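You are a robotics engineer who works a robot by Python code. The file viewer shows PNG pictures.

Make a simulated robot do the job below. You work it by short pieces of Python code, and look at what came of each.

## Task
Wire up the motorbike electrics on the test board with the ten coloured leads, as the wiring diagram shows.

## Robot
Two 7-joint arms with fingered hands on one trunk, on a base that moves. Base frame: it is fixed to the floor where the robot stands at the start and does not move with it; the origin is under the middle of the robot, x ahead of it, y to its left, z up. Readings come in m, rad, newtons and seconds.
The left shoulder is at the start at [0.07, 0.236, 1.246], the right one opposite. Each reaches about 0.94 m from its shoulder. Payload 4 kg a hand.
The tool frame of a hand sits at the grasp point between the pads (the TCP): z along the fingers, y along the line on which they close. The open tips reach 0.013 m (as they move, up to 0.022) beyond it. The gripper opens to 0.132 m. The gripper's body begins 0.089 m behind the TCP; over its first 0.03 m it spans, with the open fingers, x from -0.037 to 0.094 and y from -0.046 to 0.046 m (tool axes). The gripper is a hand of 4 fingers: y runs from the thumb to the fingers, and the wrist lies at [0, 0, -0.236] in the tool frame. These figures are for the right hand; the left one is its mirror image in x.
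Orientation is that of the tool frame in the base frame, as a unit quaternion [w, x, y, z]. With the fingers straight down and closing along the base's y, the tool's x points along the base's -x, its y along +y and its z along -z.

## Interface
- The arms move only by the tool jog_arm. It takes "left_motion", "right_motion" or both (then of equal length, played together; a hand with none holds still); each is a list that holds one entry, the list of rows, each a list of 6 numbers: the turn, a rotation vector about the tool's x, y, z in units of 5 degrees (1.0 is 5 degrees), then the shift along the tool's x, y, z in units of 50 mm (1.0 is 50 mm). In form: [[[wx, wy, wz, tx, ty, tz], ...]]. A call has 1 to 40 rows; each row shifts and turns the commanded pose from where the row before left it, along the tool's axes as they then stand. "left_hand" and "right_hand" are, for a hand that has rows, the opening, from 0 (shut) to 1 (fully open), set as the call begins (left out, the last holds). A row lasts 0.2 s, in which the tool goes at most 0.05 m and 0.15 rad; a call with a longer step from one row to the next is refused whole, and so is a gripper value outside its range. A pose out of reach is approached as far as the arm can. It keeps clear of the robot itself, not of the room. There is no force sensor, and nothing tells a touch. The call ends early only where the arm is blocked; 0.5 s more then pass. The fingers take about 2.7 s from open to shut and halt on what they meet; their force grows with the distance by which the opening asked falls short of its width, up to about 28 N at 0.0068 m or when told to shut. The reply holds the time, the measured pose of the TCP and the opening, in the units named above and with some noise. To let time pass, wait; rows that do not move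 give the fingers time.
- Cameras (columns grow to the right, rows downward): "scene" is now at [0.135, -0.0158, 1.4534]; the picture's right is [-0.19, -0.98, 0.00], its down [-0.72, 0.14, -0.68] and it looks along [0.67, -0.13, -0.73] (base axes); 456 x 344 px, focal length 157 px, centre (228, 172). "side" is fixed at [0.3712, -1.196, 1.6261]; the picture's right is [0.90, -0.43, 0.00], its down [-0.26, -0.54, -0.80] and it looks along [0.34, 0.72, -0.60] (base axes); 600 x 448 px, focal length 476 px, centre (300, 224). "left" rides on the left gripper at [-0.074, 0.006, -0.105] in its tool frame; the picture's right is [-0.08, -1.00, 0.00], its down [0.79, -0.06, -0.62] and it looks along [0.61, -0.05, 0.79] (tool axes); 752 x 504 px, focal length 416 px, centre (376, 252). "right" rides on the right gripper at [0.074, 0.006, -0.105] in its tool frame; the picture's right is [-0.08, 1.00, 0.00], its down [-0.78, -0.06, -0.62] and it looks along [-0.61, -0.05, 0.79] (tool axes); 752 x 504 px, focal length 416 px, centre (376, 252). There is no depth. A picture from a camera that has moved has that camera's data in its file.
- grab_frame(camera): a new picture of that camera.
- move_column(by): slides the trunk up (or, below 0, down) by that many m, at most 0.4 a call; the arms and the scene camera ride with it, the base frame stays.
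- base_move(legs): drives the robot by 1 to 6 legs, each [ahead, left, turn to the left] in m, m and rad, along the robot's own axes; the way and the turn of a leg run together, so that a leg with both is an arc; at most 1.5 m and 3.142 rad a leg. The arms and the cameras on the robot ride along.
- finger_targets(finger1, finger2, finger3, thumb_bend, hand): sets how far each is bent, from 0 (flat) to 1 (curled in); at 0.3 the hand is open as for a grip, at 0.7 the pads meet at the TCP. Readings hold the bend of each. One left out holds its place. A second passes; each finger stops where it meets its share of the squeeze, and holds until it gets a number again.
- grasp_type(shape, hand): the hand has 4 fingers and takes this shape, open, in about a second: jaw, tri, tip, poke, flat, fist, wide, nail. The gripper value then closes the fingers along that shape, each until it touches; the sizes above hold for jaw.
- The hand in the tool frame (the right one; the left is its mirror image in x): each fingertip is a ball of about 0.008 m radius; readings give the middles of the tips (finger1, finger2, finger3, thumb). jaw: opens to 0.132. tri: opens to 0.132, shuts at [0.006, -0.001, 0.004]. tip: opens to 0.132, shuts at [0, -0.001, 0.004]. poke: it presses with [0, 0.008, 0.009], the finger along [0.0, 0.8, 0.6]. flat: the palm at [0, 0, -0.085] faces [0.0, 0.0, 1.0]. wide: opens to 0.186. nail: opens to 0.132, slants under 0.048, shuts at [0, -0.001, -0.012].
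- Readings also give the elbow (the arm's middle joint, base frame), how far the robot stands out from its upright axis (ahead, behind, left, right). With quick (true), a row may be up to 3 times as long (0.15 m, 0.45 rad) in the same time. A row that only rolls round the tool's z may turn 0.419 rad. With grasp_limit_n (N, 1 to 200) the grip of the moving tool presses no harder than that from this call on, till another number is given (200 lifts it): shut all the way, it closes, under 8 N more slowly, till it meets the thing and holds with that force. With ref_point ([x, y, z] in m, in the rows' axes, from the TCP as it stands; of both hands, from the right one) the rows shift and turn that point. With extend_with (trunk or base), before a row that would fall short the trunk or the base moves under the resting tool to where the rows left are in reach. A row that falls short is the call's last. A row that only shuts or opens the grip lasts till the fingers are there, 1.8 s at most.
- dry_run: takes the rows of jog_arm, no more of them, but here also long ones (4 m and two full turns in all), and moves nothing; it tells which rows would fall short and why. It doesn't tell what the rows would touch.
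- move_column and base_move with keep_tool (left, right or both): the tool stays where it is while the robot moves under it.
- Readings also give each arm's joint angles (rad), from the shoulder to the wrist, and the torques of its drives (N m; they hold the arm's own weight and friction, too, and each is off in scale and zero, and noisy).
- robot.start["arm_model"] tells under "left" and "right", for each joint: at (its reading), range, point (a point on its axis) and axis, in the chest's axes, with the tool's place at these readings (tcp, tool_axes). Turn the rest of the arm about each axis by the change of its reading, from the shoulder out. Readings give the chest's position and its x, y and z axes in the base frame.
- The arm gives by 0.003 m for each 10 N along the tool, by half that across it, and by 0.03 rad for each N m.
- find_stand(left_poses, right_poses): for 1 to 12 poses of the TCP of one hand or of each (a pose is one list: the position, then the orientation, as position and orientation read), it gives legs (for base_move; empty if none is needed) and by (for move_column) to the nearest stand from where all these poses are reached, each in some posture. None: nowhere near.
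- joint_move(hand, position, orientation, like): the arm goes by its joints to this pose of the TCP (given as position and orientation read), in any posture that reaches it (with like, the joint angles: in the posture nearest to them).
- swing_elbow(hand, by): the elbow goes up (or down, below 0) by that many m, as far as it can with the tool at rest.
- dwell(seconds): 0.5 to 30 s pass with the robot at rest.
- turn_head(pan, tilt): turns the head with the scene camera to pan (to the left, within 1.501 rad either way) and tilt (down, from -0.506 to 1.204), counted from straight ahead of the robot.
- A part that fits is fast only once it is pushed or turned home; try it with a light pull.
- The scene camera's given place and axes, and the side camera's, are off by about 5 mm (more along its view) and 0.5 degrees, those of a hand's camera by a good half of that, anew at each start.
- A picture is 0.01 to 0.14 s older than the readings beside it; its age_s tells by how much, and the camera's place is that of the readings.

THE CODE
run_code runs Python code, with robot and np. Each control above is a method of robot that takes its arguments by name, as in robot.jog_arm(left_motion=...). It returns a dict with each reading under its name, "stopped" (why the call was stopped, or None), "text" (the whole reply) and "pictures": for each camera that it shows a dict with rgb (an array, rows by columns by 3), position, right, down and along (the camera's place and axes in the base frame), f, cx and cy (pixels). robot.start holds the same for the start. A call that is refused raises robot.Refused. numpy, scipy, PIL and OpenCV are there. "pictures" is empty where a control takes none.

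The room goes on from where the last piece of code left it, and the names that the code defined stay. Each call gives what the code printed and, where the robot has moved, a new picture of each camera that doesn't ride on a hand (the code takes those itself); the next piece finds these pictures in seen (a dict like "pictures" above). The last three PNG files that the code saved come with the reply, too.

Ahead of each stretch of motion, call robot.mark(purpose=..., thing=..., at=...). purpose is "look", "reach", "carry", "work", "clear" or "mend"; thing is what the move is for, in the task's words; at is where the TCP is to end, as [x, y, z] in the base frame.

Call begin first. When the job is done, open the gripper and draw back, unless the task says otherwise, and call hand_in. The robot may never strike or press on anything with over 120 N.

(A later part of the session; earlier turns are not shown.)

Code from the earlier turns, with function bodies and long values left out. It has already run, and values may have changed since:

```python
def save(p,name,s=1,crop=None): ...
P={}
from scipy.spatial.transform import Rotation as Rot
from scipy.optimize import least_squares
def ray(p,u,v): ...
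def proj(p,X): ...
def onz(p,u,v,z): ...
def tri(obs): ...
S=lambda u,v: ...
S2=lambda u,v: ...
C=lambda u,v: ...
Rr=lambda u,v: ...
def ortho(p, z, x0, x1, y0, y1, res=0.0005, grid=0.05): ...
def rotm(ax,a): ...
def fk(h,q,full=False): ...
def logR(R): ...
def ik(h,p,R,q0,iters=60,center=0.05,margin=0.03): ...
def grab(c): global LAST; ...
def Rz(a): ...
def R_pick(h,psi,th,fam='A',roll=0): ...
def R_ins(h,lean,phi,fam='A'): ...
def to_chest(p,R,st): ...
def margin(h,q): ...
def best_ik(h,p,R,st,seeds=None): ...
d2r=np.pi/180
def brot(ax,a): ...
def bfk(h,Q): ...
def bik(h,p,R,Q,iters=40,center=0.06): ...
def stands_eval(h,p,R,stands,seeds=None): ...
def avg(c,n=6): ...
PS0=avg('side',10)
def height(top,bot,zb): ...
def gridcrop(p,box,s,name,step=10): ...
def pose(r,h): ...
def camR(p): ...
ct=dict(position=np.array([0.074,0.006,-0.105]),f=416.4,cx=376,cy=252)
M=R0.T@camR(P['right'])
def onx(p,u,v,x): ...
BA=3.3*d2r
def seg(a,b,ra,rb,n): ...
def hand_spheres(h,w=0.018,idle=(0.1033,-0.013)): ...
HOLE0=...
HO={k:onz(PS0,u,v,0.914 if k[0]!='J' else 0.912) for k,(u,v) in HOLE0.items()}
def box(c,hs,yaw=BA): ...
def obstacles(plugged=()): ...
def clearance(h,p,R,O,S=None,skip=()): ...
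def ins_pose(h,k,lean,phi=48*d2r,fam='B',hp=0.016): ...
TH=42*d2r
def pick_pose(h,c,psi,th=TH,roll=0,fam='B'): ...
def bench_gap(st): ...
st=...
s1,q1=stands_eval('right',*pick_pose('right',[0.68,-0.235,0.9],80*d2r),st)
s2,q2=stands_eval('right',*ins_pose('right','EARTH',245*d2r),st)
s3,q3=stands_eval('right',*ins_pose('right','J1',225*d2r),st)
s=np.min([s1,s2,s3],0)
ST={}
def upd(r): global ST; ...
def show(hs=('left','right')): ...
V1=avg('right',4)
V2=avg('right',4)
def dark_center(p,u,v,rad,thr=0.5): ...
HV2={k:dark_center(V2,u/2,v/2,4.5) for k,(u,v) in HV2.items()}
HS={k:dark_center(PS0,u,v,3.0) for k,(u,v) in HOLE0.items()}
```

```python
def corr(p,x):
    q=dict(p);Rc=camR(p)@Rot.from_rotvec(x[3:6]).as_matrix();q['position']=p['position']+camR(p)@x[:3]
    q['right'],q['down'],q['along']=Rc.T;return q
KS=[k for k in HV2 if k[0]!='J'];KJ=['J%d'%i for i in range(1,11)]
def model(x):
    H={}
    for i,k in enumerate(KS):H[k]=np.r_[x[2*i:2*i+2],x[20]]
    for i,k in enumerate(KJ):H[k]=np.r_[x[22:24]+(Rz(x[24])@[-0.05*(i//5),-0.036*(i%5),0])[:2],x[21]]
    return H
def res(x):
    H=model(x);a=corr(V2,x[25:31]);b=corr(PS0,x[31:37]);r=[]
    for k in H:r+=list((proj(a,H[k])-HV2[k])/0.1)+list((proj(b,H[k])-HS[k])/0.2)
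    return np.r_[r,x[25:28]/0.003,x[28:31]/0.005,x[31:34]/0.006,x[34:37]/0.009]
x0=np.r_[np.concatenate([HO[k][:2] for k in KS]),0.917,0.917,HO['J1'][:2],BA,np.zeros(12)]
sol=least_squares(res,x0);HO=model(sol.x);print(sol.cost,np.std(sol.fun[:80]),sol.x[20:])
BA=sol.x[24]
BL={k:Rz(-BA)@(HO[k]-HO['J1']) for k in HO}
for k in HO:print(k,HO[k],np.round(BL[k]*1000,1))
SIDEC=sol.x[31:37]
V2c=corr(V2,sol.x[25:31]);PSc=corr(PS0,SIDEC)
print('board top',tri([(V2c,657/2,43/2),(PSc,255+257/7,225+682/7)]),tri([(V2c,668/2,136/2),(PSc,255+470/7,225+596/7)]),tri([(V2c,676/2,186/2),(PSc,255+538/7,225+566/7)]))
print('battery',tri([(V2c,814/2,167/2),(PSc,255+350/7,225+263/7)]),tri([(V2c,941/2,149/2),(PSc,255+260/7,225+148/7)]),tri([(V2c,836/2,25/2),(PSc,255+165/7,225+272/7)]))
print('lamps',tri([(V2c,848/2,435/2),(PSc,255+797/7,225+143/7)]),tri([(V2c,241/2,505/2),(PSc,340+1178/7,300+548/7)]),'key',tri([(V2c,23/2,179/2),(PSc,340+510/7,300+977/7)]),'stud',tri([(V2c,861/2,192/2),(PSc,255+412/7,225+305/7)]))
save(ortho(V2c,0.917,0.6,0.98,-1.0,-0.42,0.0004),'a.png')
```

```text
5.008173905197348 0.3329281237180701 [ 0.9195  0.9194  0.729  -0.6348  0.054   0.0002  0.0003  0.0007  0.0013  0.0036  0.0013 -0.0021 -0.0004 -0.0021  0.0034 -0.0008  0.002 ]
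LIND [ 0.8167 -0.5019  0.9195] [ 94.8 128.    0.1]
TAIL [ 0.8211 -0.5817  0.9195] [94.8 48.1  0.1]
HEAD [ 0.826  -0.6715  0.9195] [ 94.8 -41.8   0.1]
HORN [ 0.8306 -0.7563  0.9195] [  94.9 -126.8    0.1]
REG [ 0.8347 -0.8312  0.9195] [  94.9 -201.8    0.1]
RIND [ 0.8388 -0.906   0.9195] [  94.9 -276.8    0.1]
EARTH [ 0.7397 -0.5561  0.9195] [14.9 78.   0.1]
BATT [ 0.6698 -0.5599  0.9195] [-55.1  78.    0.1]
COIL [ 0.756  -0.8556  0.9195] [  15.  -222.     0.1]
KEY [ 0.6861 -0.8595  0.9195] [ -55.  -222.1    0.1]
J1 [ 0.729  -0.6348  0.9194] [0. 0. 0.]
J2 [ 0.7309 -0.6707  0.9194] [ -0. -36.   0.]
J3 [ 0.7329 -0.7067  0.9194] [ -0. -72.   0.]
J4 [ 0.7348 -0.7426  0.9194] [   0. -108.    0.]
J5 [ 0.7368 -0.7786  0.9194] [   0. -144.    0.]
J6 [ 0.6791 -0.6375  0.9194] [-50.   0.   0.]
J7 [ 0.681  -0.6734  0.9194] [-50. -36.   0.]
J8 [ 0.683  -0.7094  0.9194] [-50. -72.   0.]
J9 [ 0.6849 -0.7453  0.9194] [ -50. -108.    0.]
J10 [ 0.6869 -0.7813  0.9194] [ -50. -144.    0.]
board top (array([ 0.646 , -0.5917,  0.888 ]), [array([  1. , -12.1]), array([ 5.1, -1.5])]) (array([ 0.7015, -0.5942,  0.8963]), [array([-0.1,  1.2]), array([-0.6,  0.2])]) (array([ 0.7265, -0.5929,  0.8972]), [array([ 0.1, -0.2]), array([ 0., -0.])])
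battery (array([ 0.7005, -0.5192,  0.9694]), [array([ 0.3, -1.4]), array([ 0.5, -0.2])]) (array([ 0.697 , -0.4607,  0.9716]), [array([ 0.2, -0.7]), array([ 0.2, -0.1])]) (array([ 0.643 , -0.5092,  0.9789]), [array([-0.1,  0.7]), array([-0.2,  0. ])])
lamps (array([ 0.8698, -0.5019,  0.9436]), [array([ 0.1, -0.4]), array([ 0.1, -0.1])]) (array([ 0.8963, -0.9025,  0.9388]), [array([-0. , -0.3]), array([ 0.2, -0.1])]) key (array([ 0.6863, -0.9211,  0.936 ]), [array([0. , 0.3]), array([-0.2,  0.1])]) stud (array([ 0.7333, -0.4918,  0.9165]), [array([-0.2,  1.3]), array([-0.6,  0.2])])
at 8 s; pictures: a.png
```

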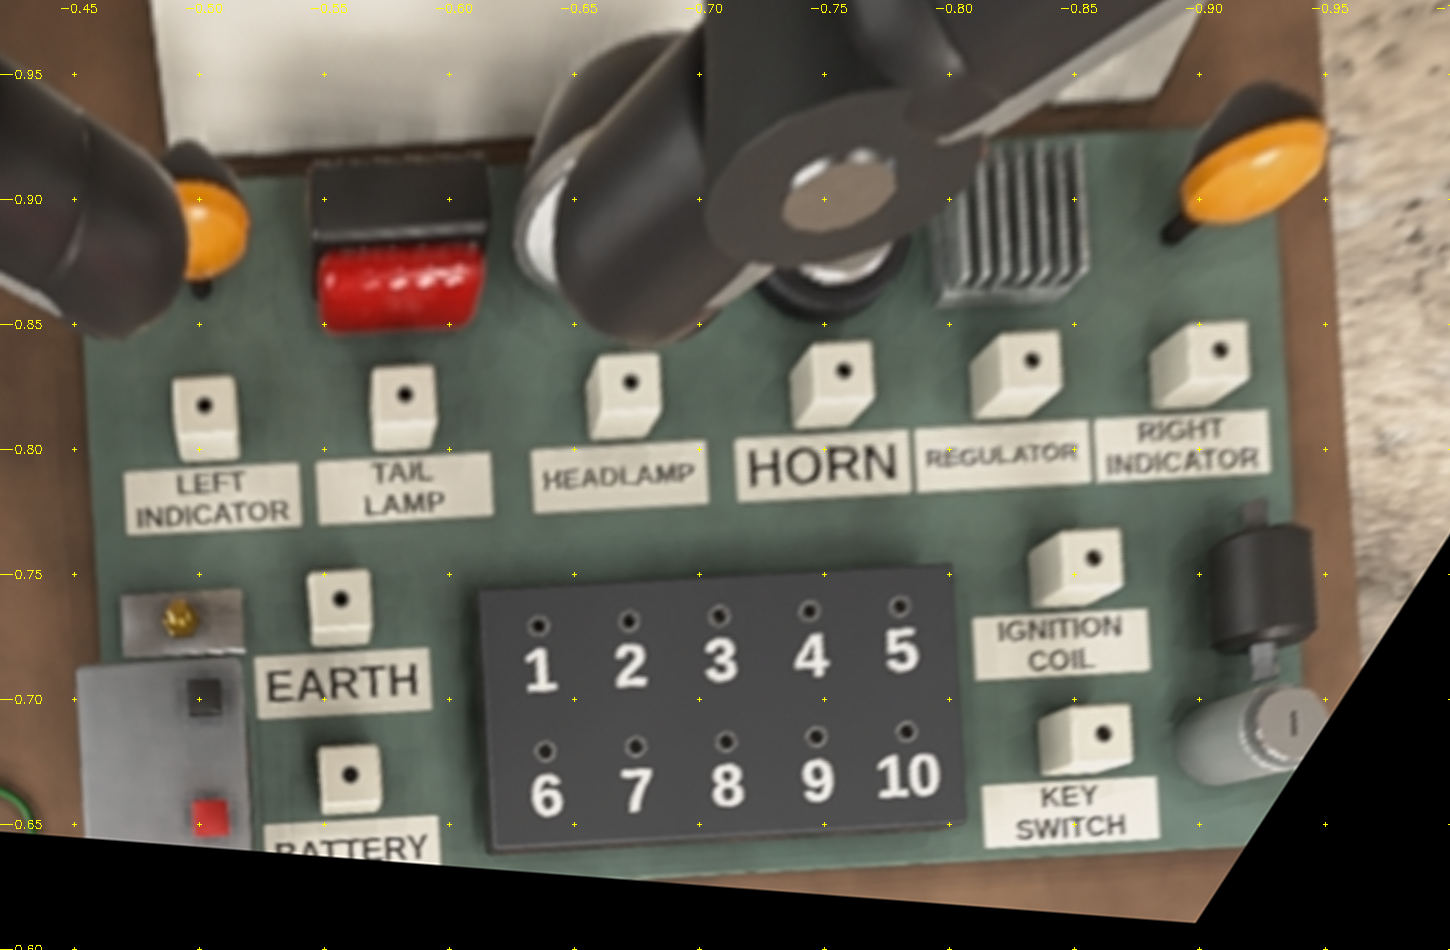

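```python
BL={k:np.round(v*1000)/1000*[1,1,0] for k,v in BL.items()}
BO=HO['J1'].copy()
def setboard(o,a):
    global BO,BA,HO
    BO=np.array(o);BA=a;HO={k:BO+Rz(BA)@BL[k] for k in BL}
setboard(BO,BA)
def bbox(x0,x1,y0,y1,z0,z1):
    return (BO+Rz(BA)@np.array([x0+x1,y0+y1,z0+z1])/2000,np.array([x1-x0,y1-y0,z1-z0])/2000,Rz(BA))
def obstacles(plugged=()):
    O={'board':bbox(-100,195,-315,175,-40,-22),'table':bbox(-150,400,-365,900,-70,-32),'wall':bbox(400,500,-2000,2000,-900,900),
     'battery':bbox(-94,-20,116,176,-22,52),'term':bbox(-85,-28,124,138,50,61),'jbox':bbox(-90,15,-166,22,-22,0),'stud':bbox(3,21,134,152,-22,0),
     'lind':bbox(140,175,106,150,-22,48),'rind':bbox(140,175,-299,-255,-22,48),'tail':bbox(132,175,12,84,-22,18),
     'head':bbox(135,195,-90,6,-22,76),'horn':bbox(120,186,-160,-94,-22,4),'reg':bbox(126,184,-230,-174,-22,2),
     'coil':bbox(-25,40,-302,-266,-22,16),'key':bbox(-73,-39,-301,-267,-22,18),
     'diagram':(BO+Rz(BA)@[0.255,-0.075,0.10],np.array([0.004,0.2,0.15]),Rz(BA)@rotm([0,1,0],20*d2r))}
    for k,p in BL.items():
        x,y=p[:2]*1000
        if k[0]!='J':O['s'+k]=bbox(x-12,x+12,y-12,y+12,-22,0)
        if k in plugged:O['p'+k]=bbox(x-6.5,x+6.5,y-6.5,y+6.5,0,24);O['r'+k]=bbox(x-3,x+3,y-3,y+3,24,36)
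    return O
def hand_spheres(h,w=0.018,f1=(0.1033,-0.013),f3=None):
    S=[]
    for s in(1,-1):
        tip=[0,s*w,0.005];dip=[0,s*(w+0.013),-0.012];pip=[0,s*(0.039+w*0.5),-0.044];b=[0,s*0.03,-0.09]
        S+=seg(tip,dip,0.0083,0.010,4)+seg(dip,pip,0.010,0.012,5)+seg(pip,b,0.012,0.012,5)
    for x,f in((0.023,f1),(-0.023,f3)):
        if f is None:S+=seg([x,-0.022,-0.0436],[x,-0.005,-0.032],0.0083,0.01,3)+seg([x,-0.005,-0.032],[x,0.029,-0.041],0.01,0.012,5)+seg([x,0.029,-0.041],[x,0.028,-0.09],0.012,0.012,5)
        else:S+=seg([x,f[0],f[1]],[x,0.028,-0.09],0.0085,0.012,12)
    for x in(-0.018,0,0.018):
        for y in(-0.026,0,0.026):
            for z in(-0.105,-0.125,-0.145): S.append(np.array([x,y,z,0.019]))
    S+=seg([0,0,-0.16],[0,0,-0.236],0.04,0.05,5)
    for y in(-0.004,0.016): S.append(np.array([0.08,y,-0.113,0.017]))
    S+=seg([0.04,0.006,-0.125],[0.07,0.006,-0.12],0.008,0.008,3)
    S=np.array(S)
    if h=='left':S[:,0]*=-1
    return S
TH=50*d2r;PH=40*d2r
def ins_pose(h,k,lean,phi=PH,fam='A',hp=0.016):
    R=R_ins(h,lean,phi,fam)@rotm([1,0,0],-3*d2r);return HO[k]+[0,0,hp]-R@np.array([0,0,0.005]),R
def pick_pose(h,c,psi,th=TH,roll=0,fam='A'):
    R=R_pick(h,psi,th,fam,roll);return np.asarray(c,float)-R@np.array([0,0,0.005]),R
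leans=list(range(90,286,15))
for h in['right','left']:
    print(h,'none plugged\n  lean',' '.join('%4d'%a for a in leans))
    O=obstacles([]);S=hand_spheres(h)
    for k in HO:
        print('%6s'%k,' '.join('%4d'%(1000*clearance(h,*ins_pose(h,k,a*d2r+BA),O,S,skip=('s'+k,))[0]) for a in leans))
for h in['right','left']:
    print(h,'insert margins at (0.55,y): rows y, cols lean',leans)
    for y in(-0.45,-0.3,-0.15,0,0.15,0.3,0.45):
        print('%5.2f'%y,' '.join('%5.2f'%stands_eval(h,np.array([0.55,y,0.935]),R_ins(h,a*d2r,PH,'A'),[(0,0,0,1.37)])[0][0] for a in leans))
```

```text
right none plugged
  lean   90  105  120  135  150  165  180  195  210  225  240  255  270  285
  LIND   -4    6   15   23   -5  -14  -17   -2   23   11    1    0   -8  -22
  TAIL   -8  -18  -24  -12  -13    6   21   16   15   12    0  -11  -14  -22
  HEAD  -17   -7   -7   -7    5   11   19   19   12   10    0  -13  -22  -28
  HORN  -29  -35  -36  -17    8   13   18   14   10    8    6    5    4  -10
   REG   11    6    6    6    6   19   23   20   10   10    4    0    8   -1
  RIND   -4    6    8    8   10   19   19   20   11   10    0   -5   -8  -13
 EARTH   -3    4   -1  -14  -10  -12  -22  -31  -34  -19    6   22   21   10
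  BATT    0  -11  -16  -20  -19  -19  -14   -6    5   15   21   25   28   24
  COIL   10   12   10   18   14    9    6    5    6    8   11   16    2   -5
   KEY   26   18   10   10   10    9    6    5    5    7   12   16   22   18
    J1   -6  -21  -17   -4    6    6    5    6    6    6    7    7    7    7
    J2    1    0    6    6    6    6    6    6    6    6    7    7    7    7
    J3    6    6    6    6    6    6    6    6    6    6    7    7    7    7
    J4    6    6    6    6    6    6    6    6    6    6    7    7    7    7
    J5    6    6    6    6    6    6    6    6    6    6    7    7    7    7
    J6  -18  -19    0    6    2    0    5    6    6    6    6    6    6    6
    J7   -2    0    6    6    6    6    6    6    6    6    6    6    6    6
    J8    6    6    6    6    6    6    6    6    6    6    6    6    6    6
    J9    6    6    6    6    6    6    6    6    6    6    6    6    6    6
   J10    6    6    6    6    6    6    6    6    6    6    6    6    6    6
left none plugged
  lean   90  105  120  135  150  165  180  195  210  225  240  255  270  285
  LIND   -8    0    5   10   -4  -14  -16   -3    5   -7   -7   -2   -4  -22
  TAIL    1    3    5   -5  -13    5   19   11    8  -17  -36  -32  -26  -22
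  HEAD  -22  -13    0   10   10   20   20   13    6    6    5   -7  -17  -26
  HORN  -14  -13    0    8   10   13   18   16   10    8    7    6    6   -9
   REG   10   10   11    6   -5   -5   10   19   15  -10  -24  -21  -11   -1
  RIND   -8   -5   -5    6   17   23   19   19   21   15   13    6   -4  -10
 EARTH  -21  -12   -6  -13  -11    1   -6  -12   -2   11   20   16    6    1
  BATT   -3   -7  -17  -17  -18  -17  -17  -11    0   10   10   18   26   22
  COIL   21   22   19   -1   -7   -1    6    8    8    9   13   10   14    9
   KEY   28   28   28   23   18   12    9    7    7    6   -5   -5    2   18
    J1   -6  -22  -16   -4    6    6    6    6    6    6    6    6    6    6
    J2    1    0    7    6    6    6    6    6    6    6    6    6    6    6
    J3    7    7    7    6    6    6    6    6    6    6    6    6    6    6
    J4    7    7    7    6    6    6    6    6    6    6    6    6    6    6
    J5    7    7    7    6    6    6    6    6    6    6    6    6    6    6
    J6  -18  -20   -1    6    6    6    6    6    6    6    6    6    6    6
    J7   -2    0    6    6    6    6    6    6    6    6    6    6    6    6
    J8    6    6    6    6    6    6    6    6    6    6    6    6    6    6
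    J9    6    6    6    6    6    6    6    6    6    6    6    6    6    6
   J10    6    6    6    6    6    6    6    6    6    6    6    6    6    6
right insert margins at (0.55,y): rows y, cols lean [90, 105, 120, 135, 150, 165, 180, 195, 210, 225, 240, 255, 270, 285]
-0.45  0.12  0.25  0.42  0.61  0.61  0.63  0.68  0.72  0.70  0.63  0.54  0.59  0.37  0.02
-0.30 -0.02  0.04  0.18  0.36  0.52  0.48  0.50  0.55  0.63  0.63  0.56  0.50  0.52  0.46
-0.15 -0.05 -0.03  0.03  0.15  0.31  0.53  0.51  0.50  0.55  0.59  0.56  0.55  0.50  0.47
 0.00 -0.02 -0.02  0.02 -0.50 -0.50 -0.50  0.42  0.63  0.64  0.67  0.55  0.53  0.52  0.48
 0.15 -0.50 -0.50 -0.50 -0.50 -0.50  0.21  0.28  0.32  0.39  0.54  0.57  0.53  0.52  0.44
 0.30 -0.32 -0.50 -0.50 -0.50 -0.50 -0.45 -0.03 -0.50 -0.36 -0.34  0.19  0.19  0.09 -0.01
 0.45 -0.50 -0.50 -0.48 -0.50 -0.50 -0.50 -0.50 -0.15 -0.13 -0.46 -0.09 -0.09 -0.10 -0.15
left insert margins at (0.55,y): rows y, cols lean [90, 105, 120, 135, 150, 165, 180, 195, 210, 225, 240, 255, 270, 285]
-0.45 -0.10 -0.09 -0.09 -0.09 -0.11 -0.12 -0.14 -0.50 -0.50 -0.50 -0.50 -0.50 -0.50 -0.50
-0.30  0.12  0.22  0.23  0.20  0.13 -0.50 -0.50 -0.50 -0.50 -0.50 -0.50 -0.50 -0.50 -0.23
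-0.15  0.60  0.66  0.67  0.64  0.56  0.47  0.37  0.26 -0.50 -0.50 -0.10 -0.12 -0.13 -0.14
 0.00  0.72  0.78  0.76  0.69  0.65  0.66  0.58  0.37  0.22  0.10 -0.00 -0.02 -0.02 -0.01
 0.15  0.68  0.76  0.73  0.62  0.54  0.50  0.52  0.53  0.33  0.16  0.06  0.02  0.02 -0.02
 0.30  0.61  0.71  0.83  0.74  0.62  0.56  0.50  0.50  0.55  0.36  0.18  0.07  0.03  0.02
 0.45  0.37  0.63  0.75  0.92  0.87  0.75  0.66  0.63  0.62  0.64  0.42  0.25  0.12  0.02
at 8 s; pictures: none, as the robot has not moved
```

```python
from scipy.spatial.transform import Slerp
from scipy.interpolate import PchipInterpolator
CMD={}
def sync(h):
    CMD[h]=pose(ST,h)
def stand():
    c=ST['chest position'];return (c[0],c[1],ST['robot x, y, heading'][2],c[2])
def rows_of(start,poses):
    p,R=start;rows=[]
    for p2,R2 in poses:
        rows.append(list(np.r_[logR(R.T@R2)/(5*d2r),R.T@(p2-p)/0.05]));p,R=p2,R2
    return [[float(round(x,5)) for x in r] for r in rows]
def dense(start,wps,blend=0.25,m=60):
    pts=[start]+list(wps);Pp=[];Qq=[];wt=[]
    for (a,Ra),(b,Rb) in zip(pts[:-1],pts[1:]):
        w=logR(Ra.T@Rb)
        for t in np.arange(m)/m:
            Pp.append(a+(b-a)*t);Qq.append(Rot.from_matrix(Ra@Rot.from_rotvec(w*t).as_matrix()).as_quat())
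    Pp.append(pts[-1][0]);Qq.append(Rot.from_matrix(pts[-1][1]).as_quat())
    Pp=np.array(Pp);Qq=np.array(Qq)
    for i in range(1,len(Qq)):
        if Qq[i]@Qq[i-1]<0:Qq[i]*=-1
    if len(wps)>1 and blend>0:
        k=int(m*blend);X=np.c_[Pp,Qq];X=np.r_[2*X[0]-X[k:0:-1],X,2*X[-1]-X[-2:-k-2:-1]]
        X=np.stack([np.convolve(X[:,j],np.ones(2*k+1)/(2*k+1),'valid') for j in range(7)],1);Pp,Qq=X[:,:3],X[:,3:]
    return Pp,Rot.from_quat(Qq/np.linalg.norm(Qq,axis=1)[:,None])
def plan(start,wps,v=0.04,w=0.12,n=None,blend=0.25,nmin=2):
    Pp,Rr_=dense(start,wps,blend)
    ds=np.maximum(np.linalg.norm(np.diff(Pp,axis=0),axis=1)/v,(Rr_[:-1].inv()*Rr_[1:]).magnitude()/w)+1e-9
    s=np.r_[0,np.cumsum(ds)];L=s[-1]
    if n is None:
        n=max(nmin,int(np.ceil(L)))
        while True:
            f=np.minimum(1,np.minimum(np.arange(1,n+1)/2.5,np.arange(n,0,-1)/2.5))
            if L/f.sum()*f.max()<=1.0:break
            n+=1
    f=np.minimum(1,np.minimum(np.arange(1,n+1)/2.5,np.arange(n,0,-1)/2.5));t=np.clip(np.cumsum(f)/f.sum()*L,0,L)
    Rs=Slerp(s,Rr_)(t).as_matrix();ps=np.stack([np.interp(t,s,Pp[:,j]) for j in range(3)],1)
    out=list(zip(ps,Rs));out[-1]=(np.array(wps[-1][0],float),wps[-1][1]);return out
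def dry(h,wps,start=None,**k):
    start=start or CMD[h];ps=plan(start,wps,**k)
    if len(ps)>40:ps=plan(start,wps,n=40)
    r=robot.dry_run(**{h+'_motion':[rows_of(start,ps)]});print(h,len(ps),'rows:',r['text'].split('\n'+h+' fingertips')[0]);return r
def track(h,poses,q0=None,st=None):
    st=st or stand();q=np.array(q0 if q0 is not None else ST[h+'_joint angles'])[None];out=[]
    for p,R in poses:
        pc,Rc=to_chest(p,R,st);q,e,mg,pts=bik(h,pc[None],Rc[None],q,iters=10,center=0.04);out.append((q[0].copy(),e[0],mg[0]))
    return out
def go(mv,v=0.04,w=0.12,blend=0.25,nmin=2,**kw):
    # mv: {hand: waypoints}
    n=max(len(plan(CMD[h],wp,v,w,blend=blend,nmin=nmin)) for h,wp in mv.items())
    PL={h:plan(CMD[h],wp,v,w,n=n,blend=blend) for h,wp in mv.items()}
    for i in range(0,n,40):
        a={h+'_motion':[rows_of(CMD[h],PL[h][i:i+40])] for h in mv}
        r=upd(robot.jog_arm(**a,**kw))
        for h in mv:CMD[h]=PL[h][i:i+40][-1]
        if r['stopped']:
            print(r['text'])
            for h in mv:sync(h)
            return r
    for h in mv:
        p,R=pose(ST,h);print(h,n,'rows; err mm',np.round((p-CMD[h][0])*1000,1),'deg',np.round(logR(R@CMD[h][1].T)/d2r,2),'q',ST[h+'_joint angles'])
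    return r
sync('left');sync('right')
V1c=corr(V1,sol.x[25:31])
for n,a,b in [('front',(806,395),(514,541)),('back',(797,445),(590,531))]:
    print(n,tri([(V1c,a[0]/2,a[1]/2),(PSc,140+b[0]/5,110+b[1]/5)]))
print(onz(V1c,836/2,398/2,0.901)-onz(V1c,778/2,393/2,0.901),onz(V1c,827/2,448/2,0.901)-onz(V1c,770/2,444/2,0.901))
g=pick_pose('right',[0.70,-0.240,0.903],79*d2r)
print(stands_eval('right',*g,[stand()]))
pre=(g[0]+[0,0,0.07]-0.03*np.array([0.19,0.98,0]),g[1])
dry('right',[pre,g])
for q,e,m in track('right',plan(CMD['right'],[pre,g]))[::3]:print(q,round(e,4),round(m,2))
```

```text
front (array([ 0.661 , -0.2276,  0.9057]), [array([0.1, 0.3]), array([-0.1,  0.1])])
back (array([ 0.7003, -0.235 ,  0.9047]), [array([0.1, 0.3]), array([-0.1,  0.1])])
[0.0067 0.0378 0.    ] [0.0064 0.0388 0.    ]
(array([0.533]), array([[ 0.485 ,  0.4648, -0.8232,  1.6214, -0.9331, -0.2655,  2.1508]]))
right 20 rows: right hand would fall short: row 15, 16, 17, 18, 19, 20 (row 15: joint 1, 2 at its end (1 is at the shoulder); short by 0.024 m and 0.105 rad; another posture of the arm reaches the last pose; with extend_with the robot looks for a place from which the rows are in reach)
[-0.4417  2.5182  0.6825  2.0312 -1.1113  0.7438  1.2191] 0.0 0.05
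[-0.6653  2.4617  0.8063  1.9957 -1.046   0.7089  1.5589] 0.0 0.1
[-0.8604  2.4265  0.8558  1.9801 -0.8664  0.6362  1.923 ] 0.0 0.14
[-1.0159  2.4273  0.8214  1.9774 -0.5989  0.5176  2.2719] 0.0 0.14
[-1.1313  2.5034  0.6892  1.9693 -0.2375  0.3501  2.608 ] 0.0 0.02
[-1.1319  2.5456  0.5179  2.0706  0.0666  0.1003  2.9029] 0.0532 0.02
[-1.1319  2.5456  0.3804  2.0602  0.2544  0.1185  2.9689] 0.1506 0.02
at 8 s; pictures: scene, side
```

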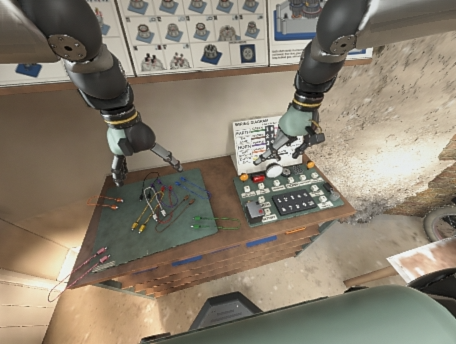

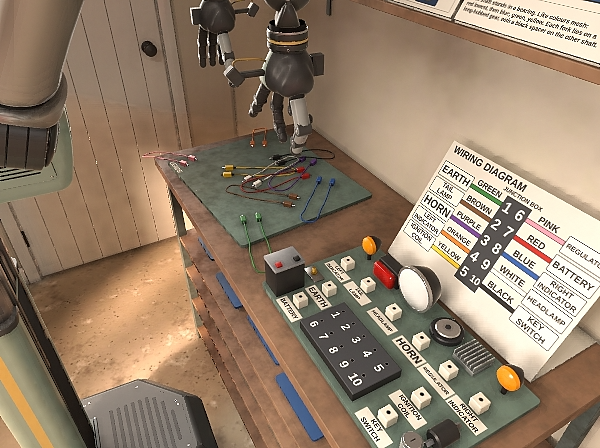

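```python
def q2w(h,q,st=None):
    st=st or stand();p,R,pts,ax=fk(h,q,True);Rb=Rz(st[2]);o=np.array([st[0],st[1],st[3]])
    return Rb@p+o,Rb@R,pts@Rb.T+o
def arm_spheres(h,q,st=None):
    p,R,pts=q2w(h,q,st);S=hand_spheres(h);X=np.c_[S[:,:3]@R.T+p,S[:,3]]
    return np.r_[X,seg(pts[5],pts[4],0.05,0.05,3),seg(pts[4],pts[3],0.05,0.06,8),seg(pts[3],pts[1],0.06,0.065,8)]
def sd(X,O,skip=()):
    best=(9,None)
    for k,(c,hs,Rb) in O.items():
        if k in skip:continue
        q=np.abs((X[:,:3]-c)@Rb)-hs;d=(np.linalg.norm(np.maximum(q,0),axis=1)+np.minimum(q.max(1),0)-X[:,3]).min()
        if d<best[0]:best=(round(d,4),k)
    return best
def ss(A,B): return round((np.linalg.norm(A[:,None,:3]-B[None,:,:3],axis=2)-A[:,None,3]-B[None,:,3]).min(),3)
PLUGGED=[]
def room():
    O=obstacles(PLUGGED);O['shelf']=bbox(225,400,-600,1000,470,900);O['mat']=bbox(-85,320,320,820,-40,-22);return O
def oth(h): return 'left' if h=='right' else 'right'
def quat(R):
    q=Rot.from_matrix(R).as_quat();return [float(q[3]),float(q[0]),float(q[1]),float(q[2])]
def jcheck(h,q1,n=8):
    q0=np.array(ST[h+'_joint angles']);B=arm_spheres(oth(h),ST[oth(h)+'_joint angles']);O=room()
    for t in np.linspace(0,1,n):
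        q=q0+(q1-q0)*t;A=arm_spheres(h,q);print(np.round(q2w(h,q)[0],3),sd(A,O),ss(A,B))
def jmove(h,tgt,like):
    r=upd(robot.joint_move(hand=h,position=[float(x) for x in tgt[0]],orientation=quat(tgt[1]),like=[float(x) for x in like]))
    CMD[h]=(np.array(tgt[0]),tgt[1]);p,R=pose(ST,h)
    print(h,'err mm',np.round((p-CMD[h][0])*1000,1),'deg',np.round(logR(R@CMD[h][1].T)/d2r,2),'q',ST[h+'_joint angles'],'t',ST['time_s'])
    if r['stopped']:sync(h)
    return r
g=pick_pose('right',[0.70,-0.238,0.906],80*d2r)
pre=(g[0]+[0,0,0.075]-0.02*np.array([0.17,0.98,0]),g[1])
s,q=stands_eval('right',*pre,[stand()]);print(s,q);qpre=q[0]
jcheck('right',qpre)
```

```text
[0.5063] [[ 0.6688  0.6134 -0.9341  1.8235 -0.9598 -0.1944  2.4255]]
[ 0.655 -0.547  1.273] (np.float64(0.245), 'shelf') 0.221
[ 0.683 -0.636  1.269] (np.float64(0.2421), 'shelf') 0.311
[ 0.693 -0.697  1.227] (np.float64(0.2271), 'shelf') 0.341
[ 0.7   -0.709  1.155] (np.float64(0.2142), 'jbox') 0.341
[ 0.712 -0.66   1.075] (np.float64(0.1362), 'jbox') 0.341
[ 0.725 -0.556  1.013] (np.float64(0.0365), 'battery') 0.341
[ 0.724 -0.414  0.983] (np.float64(0.0105), 'battery') 0.274
[ 0.696 -0.261  0.984] (np.float64(0.0753), 'mat') 0.164
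at 8 s; pictures: none, as the robot has not moved
```

```python
pre=(g[0]+[0,0,0.14]-0.03*np.array([0.17,0.98,0]),g[1])
s,q=stands_eval('right',*pre,[stand()]);print(s,q);qpre=q[0]
jcheck('right',qpre,12)
```

```text
[0.375] [[ 0.8252  0.6915 -0.9779  1.9507 -0.9967 -0.1408  2.627 ]]
[ 0.655 -0.547  1.273] (np.float64(0.245), 'shelf') 0.221
[ 0.672 -0.605  1.277] (np.float64(0.2482), 'shelf') 0.275
[ 0.679 -0.654  1.266] (np.float64(0.2457), 'shelf') 0.335
[ 0.682 -0.687  1.241] (np.float64(0.2306), 'shelf') 0.341
[ 0.686 -0.7    1.205] (np.float64(0.2283), 'shelf') 0.341
[ 0.692 -0.691  1.163] (np.float64(0.2225), 'jbox') 0.341
[ 0.702 -0.658  1.121] (np.float64(0.1817), 'jbox') 0.341
[ 0.713 -0.603  1.086] (np.float64(0.1197), 'term') 0.341
[ 0.722 -0.531  1.06 ] (np.float64(0.0658), 'term') 0.328
[ 0.724 -0.447  1.047] (np.float64(0.064), 'term') 0.268
[ 0.716 -0.358  1.045] (np.float64(0.0891), 'battery') 0.2
[ 0.694 -0.271  1.049] (np.float64(0.1403), 'mat') 0.126
at 8 s; pictures: none, as the robot has not moved
```

```python
robot.mark(purpose='reach',thing='green lead, first plug',at=[0.70,-0.238,0.905])
jmove('right',pre,qpre);show(['right'])
A1=avg('right',4);save(A1,'a.png',2)
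```

```text
Traceback (most recent call last):
  File "code23", line 3, in <module>
    jmove('right',pre,qpre);show(['right'])
    ~~~~~^^^^^^^^^^^^^^^^^^
  File "code21", line 27, in jmove
    r=upd(robot.joint_move(hand=h,position=[float(x) for x in tgt[0]],orientation=quat(tgt[1]),like=[float(x) for x in like]))
          ~~~~~~~~~~~~~~~~^^^^^^^^^^^^^^^^^^^^^^^^^^^^^^^^^^^^^^^^^^^^^^^^^^^^^^^^^^^^^^^^^^^^^^^^^^^^^^^^^^^^^^^^^^^^^^^^^^^
Refused: it found no way there; nothing moved
at 8 s; pictures: scene, side
```

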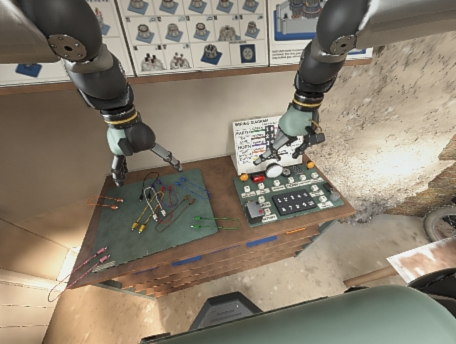

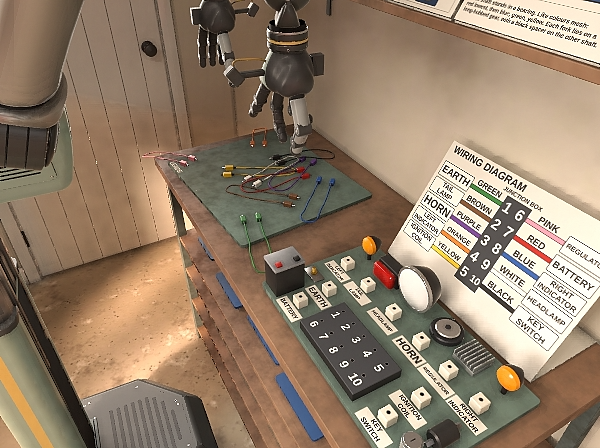

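```python
q0=np.array(ST['right_joint angles'])
def dev(h,q0,q1):
    ps=np.array([q2w(h,q0+(q1-q0)*t)[0] for t in np.linspace(0,1,20)]);a,b=ps[0],ps[-1];u=b-a
    t=np.clip((ps-a)@u/(u@u),0,1);return np.linalg.norm(ps-a-t[:,None]*u,axis=1).max(),min(a[2],b[2])-ps[:,2].min()
for t in(0.7,0.75,0.8,0.85,0.9,1):
    q1=q0+(qpre-q0)*t;print(t,q1,dev('right',q0,q1),q2w('right',q1)[0])
q1=q0+(qpre-q0)*0.78;mid=q2w('right',q1)[:2];mid=(mid[0]+[0,0,0.03],mid[1])
jmove('right',mid,q1)
dry('right',[pre,g])
```

```text
0.7 [ 0.4666  1.2491 -0.497   1.9823 -1.0172  0.1291  2.1965] (np.float64(0.15081702540020067), np.float64(0.0)) [ 0.72   -0.5543  1.0667]
0.75 [ 0.5264  1.1561 -0.5772  1.977  -1.0138  0.0841  2.2682] (np.float64(0.1644929175324325), np.float64(0.0)) [ 0.7235 -0.5111  1.056 ]
0.8 [ 0.5862  1.0632 -0.6573  1.9718 -1.0104  0.0391  2.34  ] (np.float64(0.1746219183820254), np.float64(0.0)) [ 0.7245 -0.4648  1.0489]
0.85 [ 0.6459  0.9703 -0.7375  1.9665 -1.007  -0.0059  2.4117] (np.float64(0.1815587685540145), np.float64(0.0)) [ 0.7225 -0.4166  1.0452]
0.9 [ 0.7057  0.8774 -0.8176  1.9612 -1.0036 -0.0509  2.4835] (np.float64(0.18623923337452641), np.float64(0.0)) [ 0.717  -0.3674  1.0444]
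1 [ 0.8252  0.6915 -0.9779  1.9507 -0.9967 -0.1408  2.627 ] (np.float64(0.19317686632562442), np.float64(0.004840889028141726)) [ 0.6942 -0.2712  1.0492]
right err mm [-0.3 -0.9  0.2] deg [-0.03  0.31 -0.01] q [0.607, 1.108, -0.581, 2.016, -1.077, 0.077, 2.379] t 11.8
right 11 rows: every row is in reach
at 12 s; pictures: scene, side
```

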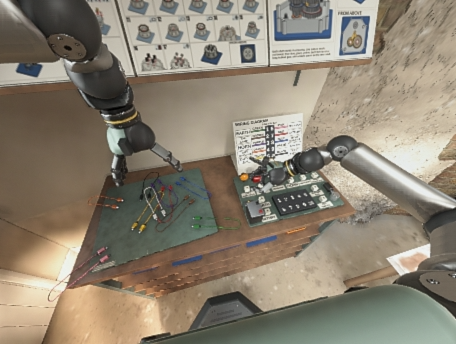

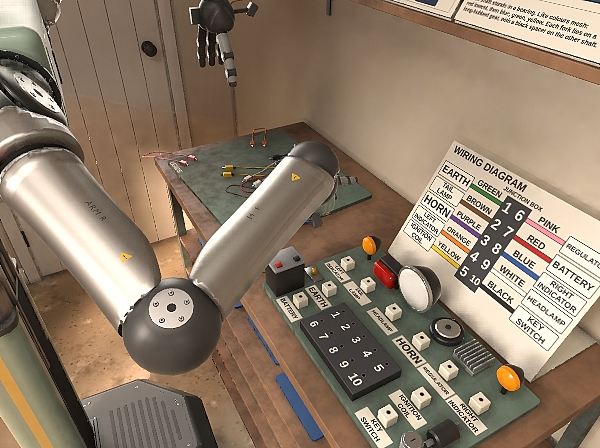

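```python
def snap(h,n=4):
    p=avg(h,n);p['tool']=pose(ST,h);p['cmd']=CMD[h];p['h']=h;p['tips']=np.array(ST[h+'_fingertips']);p['q']=np.array(ST[h+'_joint angles']);return p
A0=snap('right')
pre=(g[0]+[0,0,0.055]-0.01*np.array([0.17,0.98,0]),g[1])
go({'right':[(pre[0]+[0,-0.06,0.07],pre[1]),pre]})
A1=snap('right');save(A0,'a.png',1.5);save(A1,'b.png',2);show(['right'])
for p in(A0,A1):print(p['tool'][1].T@(p['position']-p['tool'][0]),p['cmd'][1].T@(p['position']-p['cmd'][0]),logR(M.T@p['tool'][1].T@camR(p))/d2r,logR(M.T@p['cmd'][1].T@camR(p))/d2r)
```

```text
right 9 rows; err mm [-0.8  1.4  0.8] deg [-0.14 -0.37  0.06] q [0.602, 0.548, -0.874, 1.778, -0.986, -0.246, 2.344]
t 14.1 base [0.2072, -0.3, 0.004] chest [0.2075, -0.2985, 1.3725]
right [0.6968, -0.2502, 0.965] open 0.1178 fingers bend [0.0, 0.6, 1.0, 0.6] 
  tips [[0.0227, 0.1033, -0.013], [-0.0001, 0.0249, 0.0061], [-0.0231, -0.0221, -0.0436], [-0.0002, -0.0258, 0.0027]] 
  q [0.602, 0.548, -0.874, 1.778, -0.986, -0.246, 2.344] tau [15.03, 2.08, 7.15, 5.6, 1.01, 0.36, 0.0]
[ 0.0738  0.0066 -0.1046] [ 0.0735  0.0072 -0.1052] [ 0.1696  0.1263 -0.1002] [ 0.052  -0.1625 -0.0686]
[ 0.0731  0.0071 -0.1053] [ 0.0747  0.0053 -0.1048] [-0.0564 -0.0911 -0.0273] [-0.1158  0.2799 -0.1642]
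at 14 s; pictures: scene, side, a.png, b.png
```

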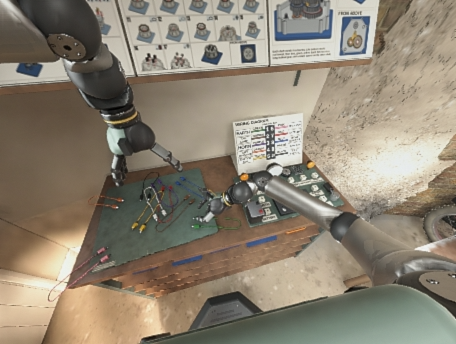

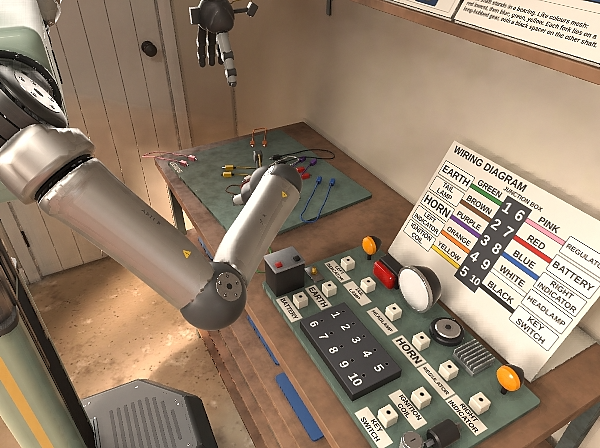

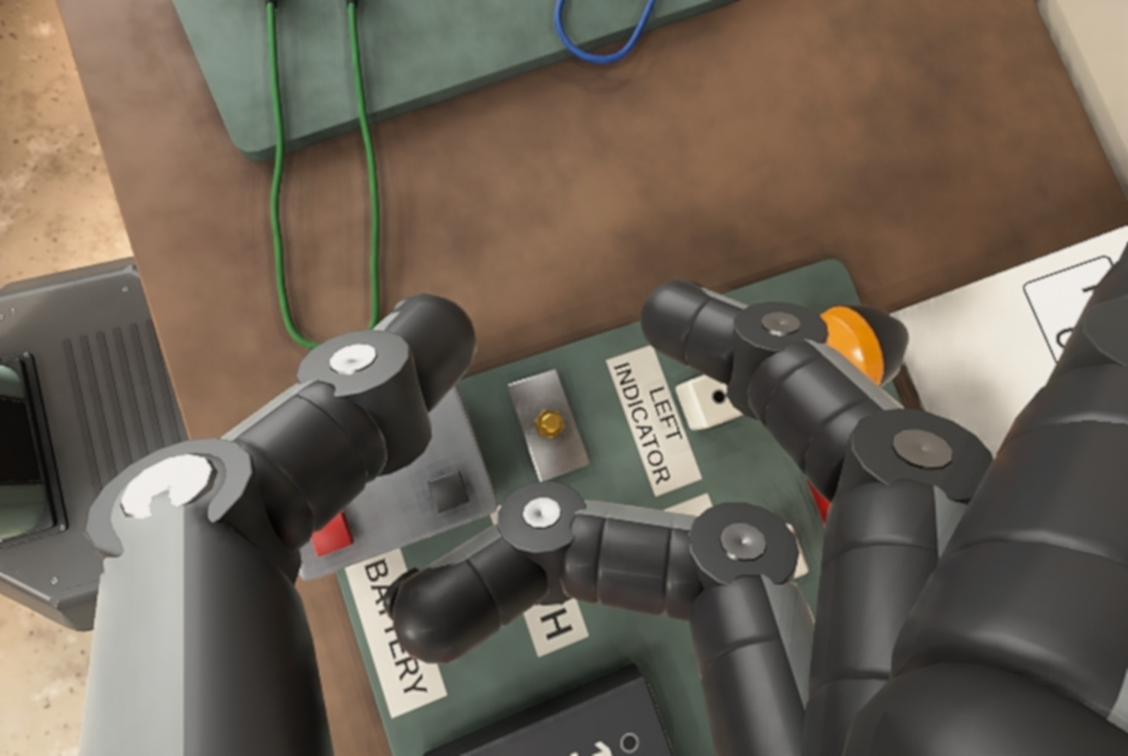

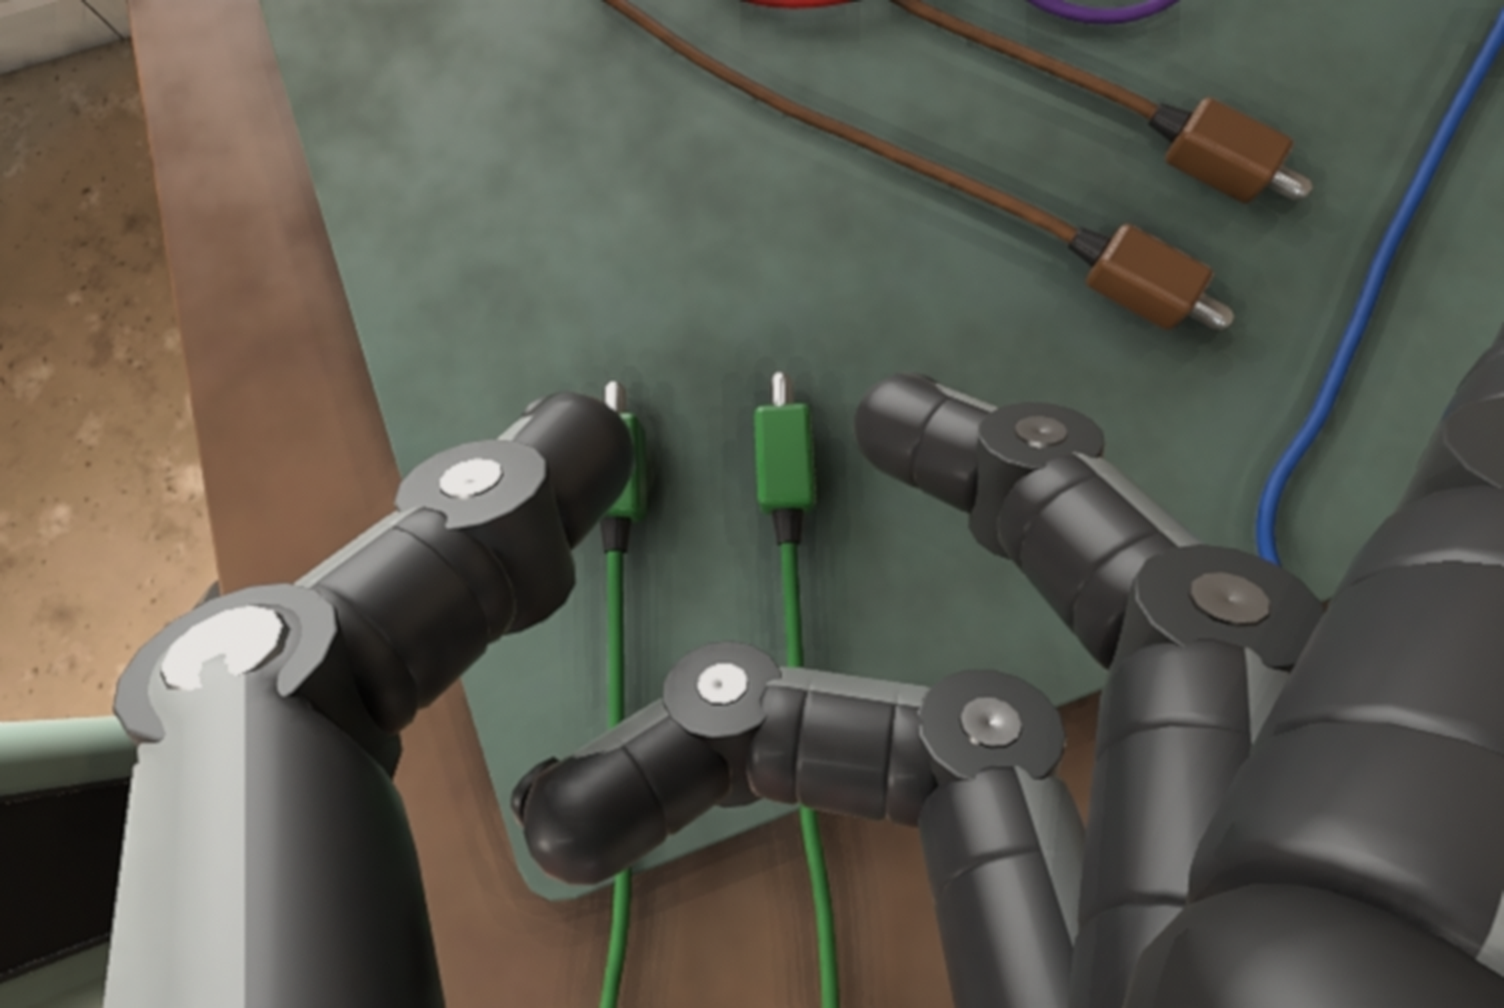

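```python
gridcrop(A1,(250,170,490,290),6,'a.png')
gridcrop(A1,(520,40,670,175),8,'b.png')
for n,(u,v) in dict(fl=(755,405),fr=(808,404),rl=(758,508),rr=(814,507),tip=(779,373),relief=(789,542)).items():print(n,onz(A1,u/2,v/2,0.909),onz(A1,u/2,v/2,0.903))
gridcrop(P['right'],(540,80,752,300),5,'c.png')
```

```text
fl [ 0.7014 -0.2235  0.909 ] [ 0.7016 -0.2215  0.903 ]
fr [ 0.7131 -0.2261  0.909 ] [ 0.7136 -0.2242  0.903 ]
rl [ 0.6968 -0.2468  0.909 ] [ 0.6968 -0.2456  0.903 ]
rr [ 0.7088 -0.2495  0.909 ] [ 0.7092 -0.2483  0.903 ]
tip [ 0.7084 -0.2174  0.909 ] [ 0.7088 -0.2151  0.903 ]
relief [ 0.7017 -0.2558  0.909 ] [ 0.7019 -0.2548  0.903 ]
at 14 s; pictures: a.png, b.png, c.png
```

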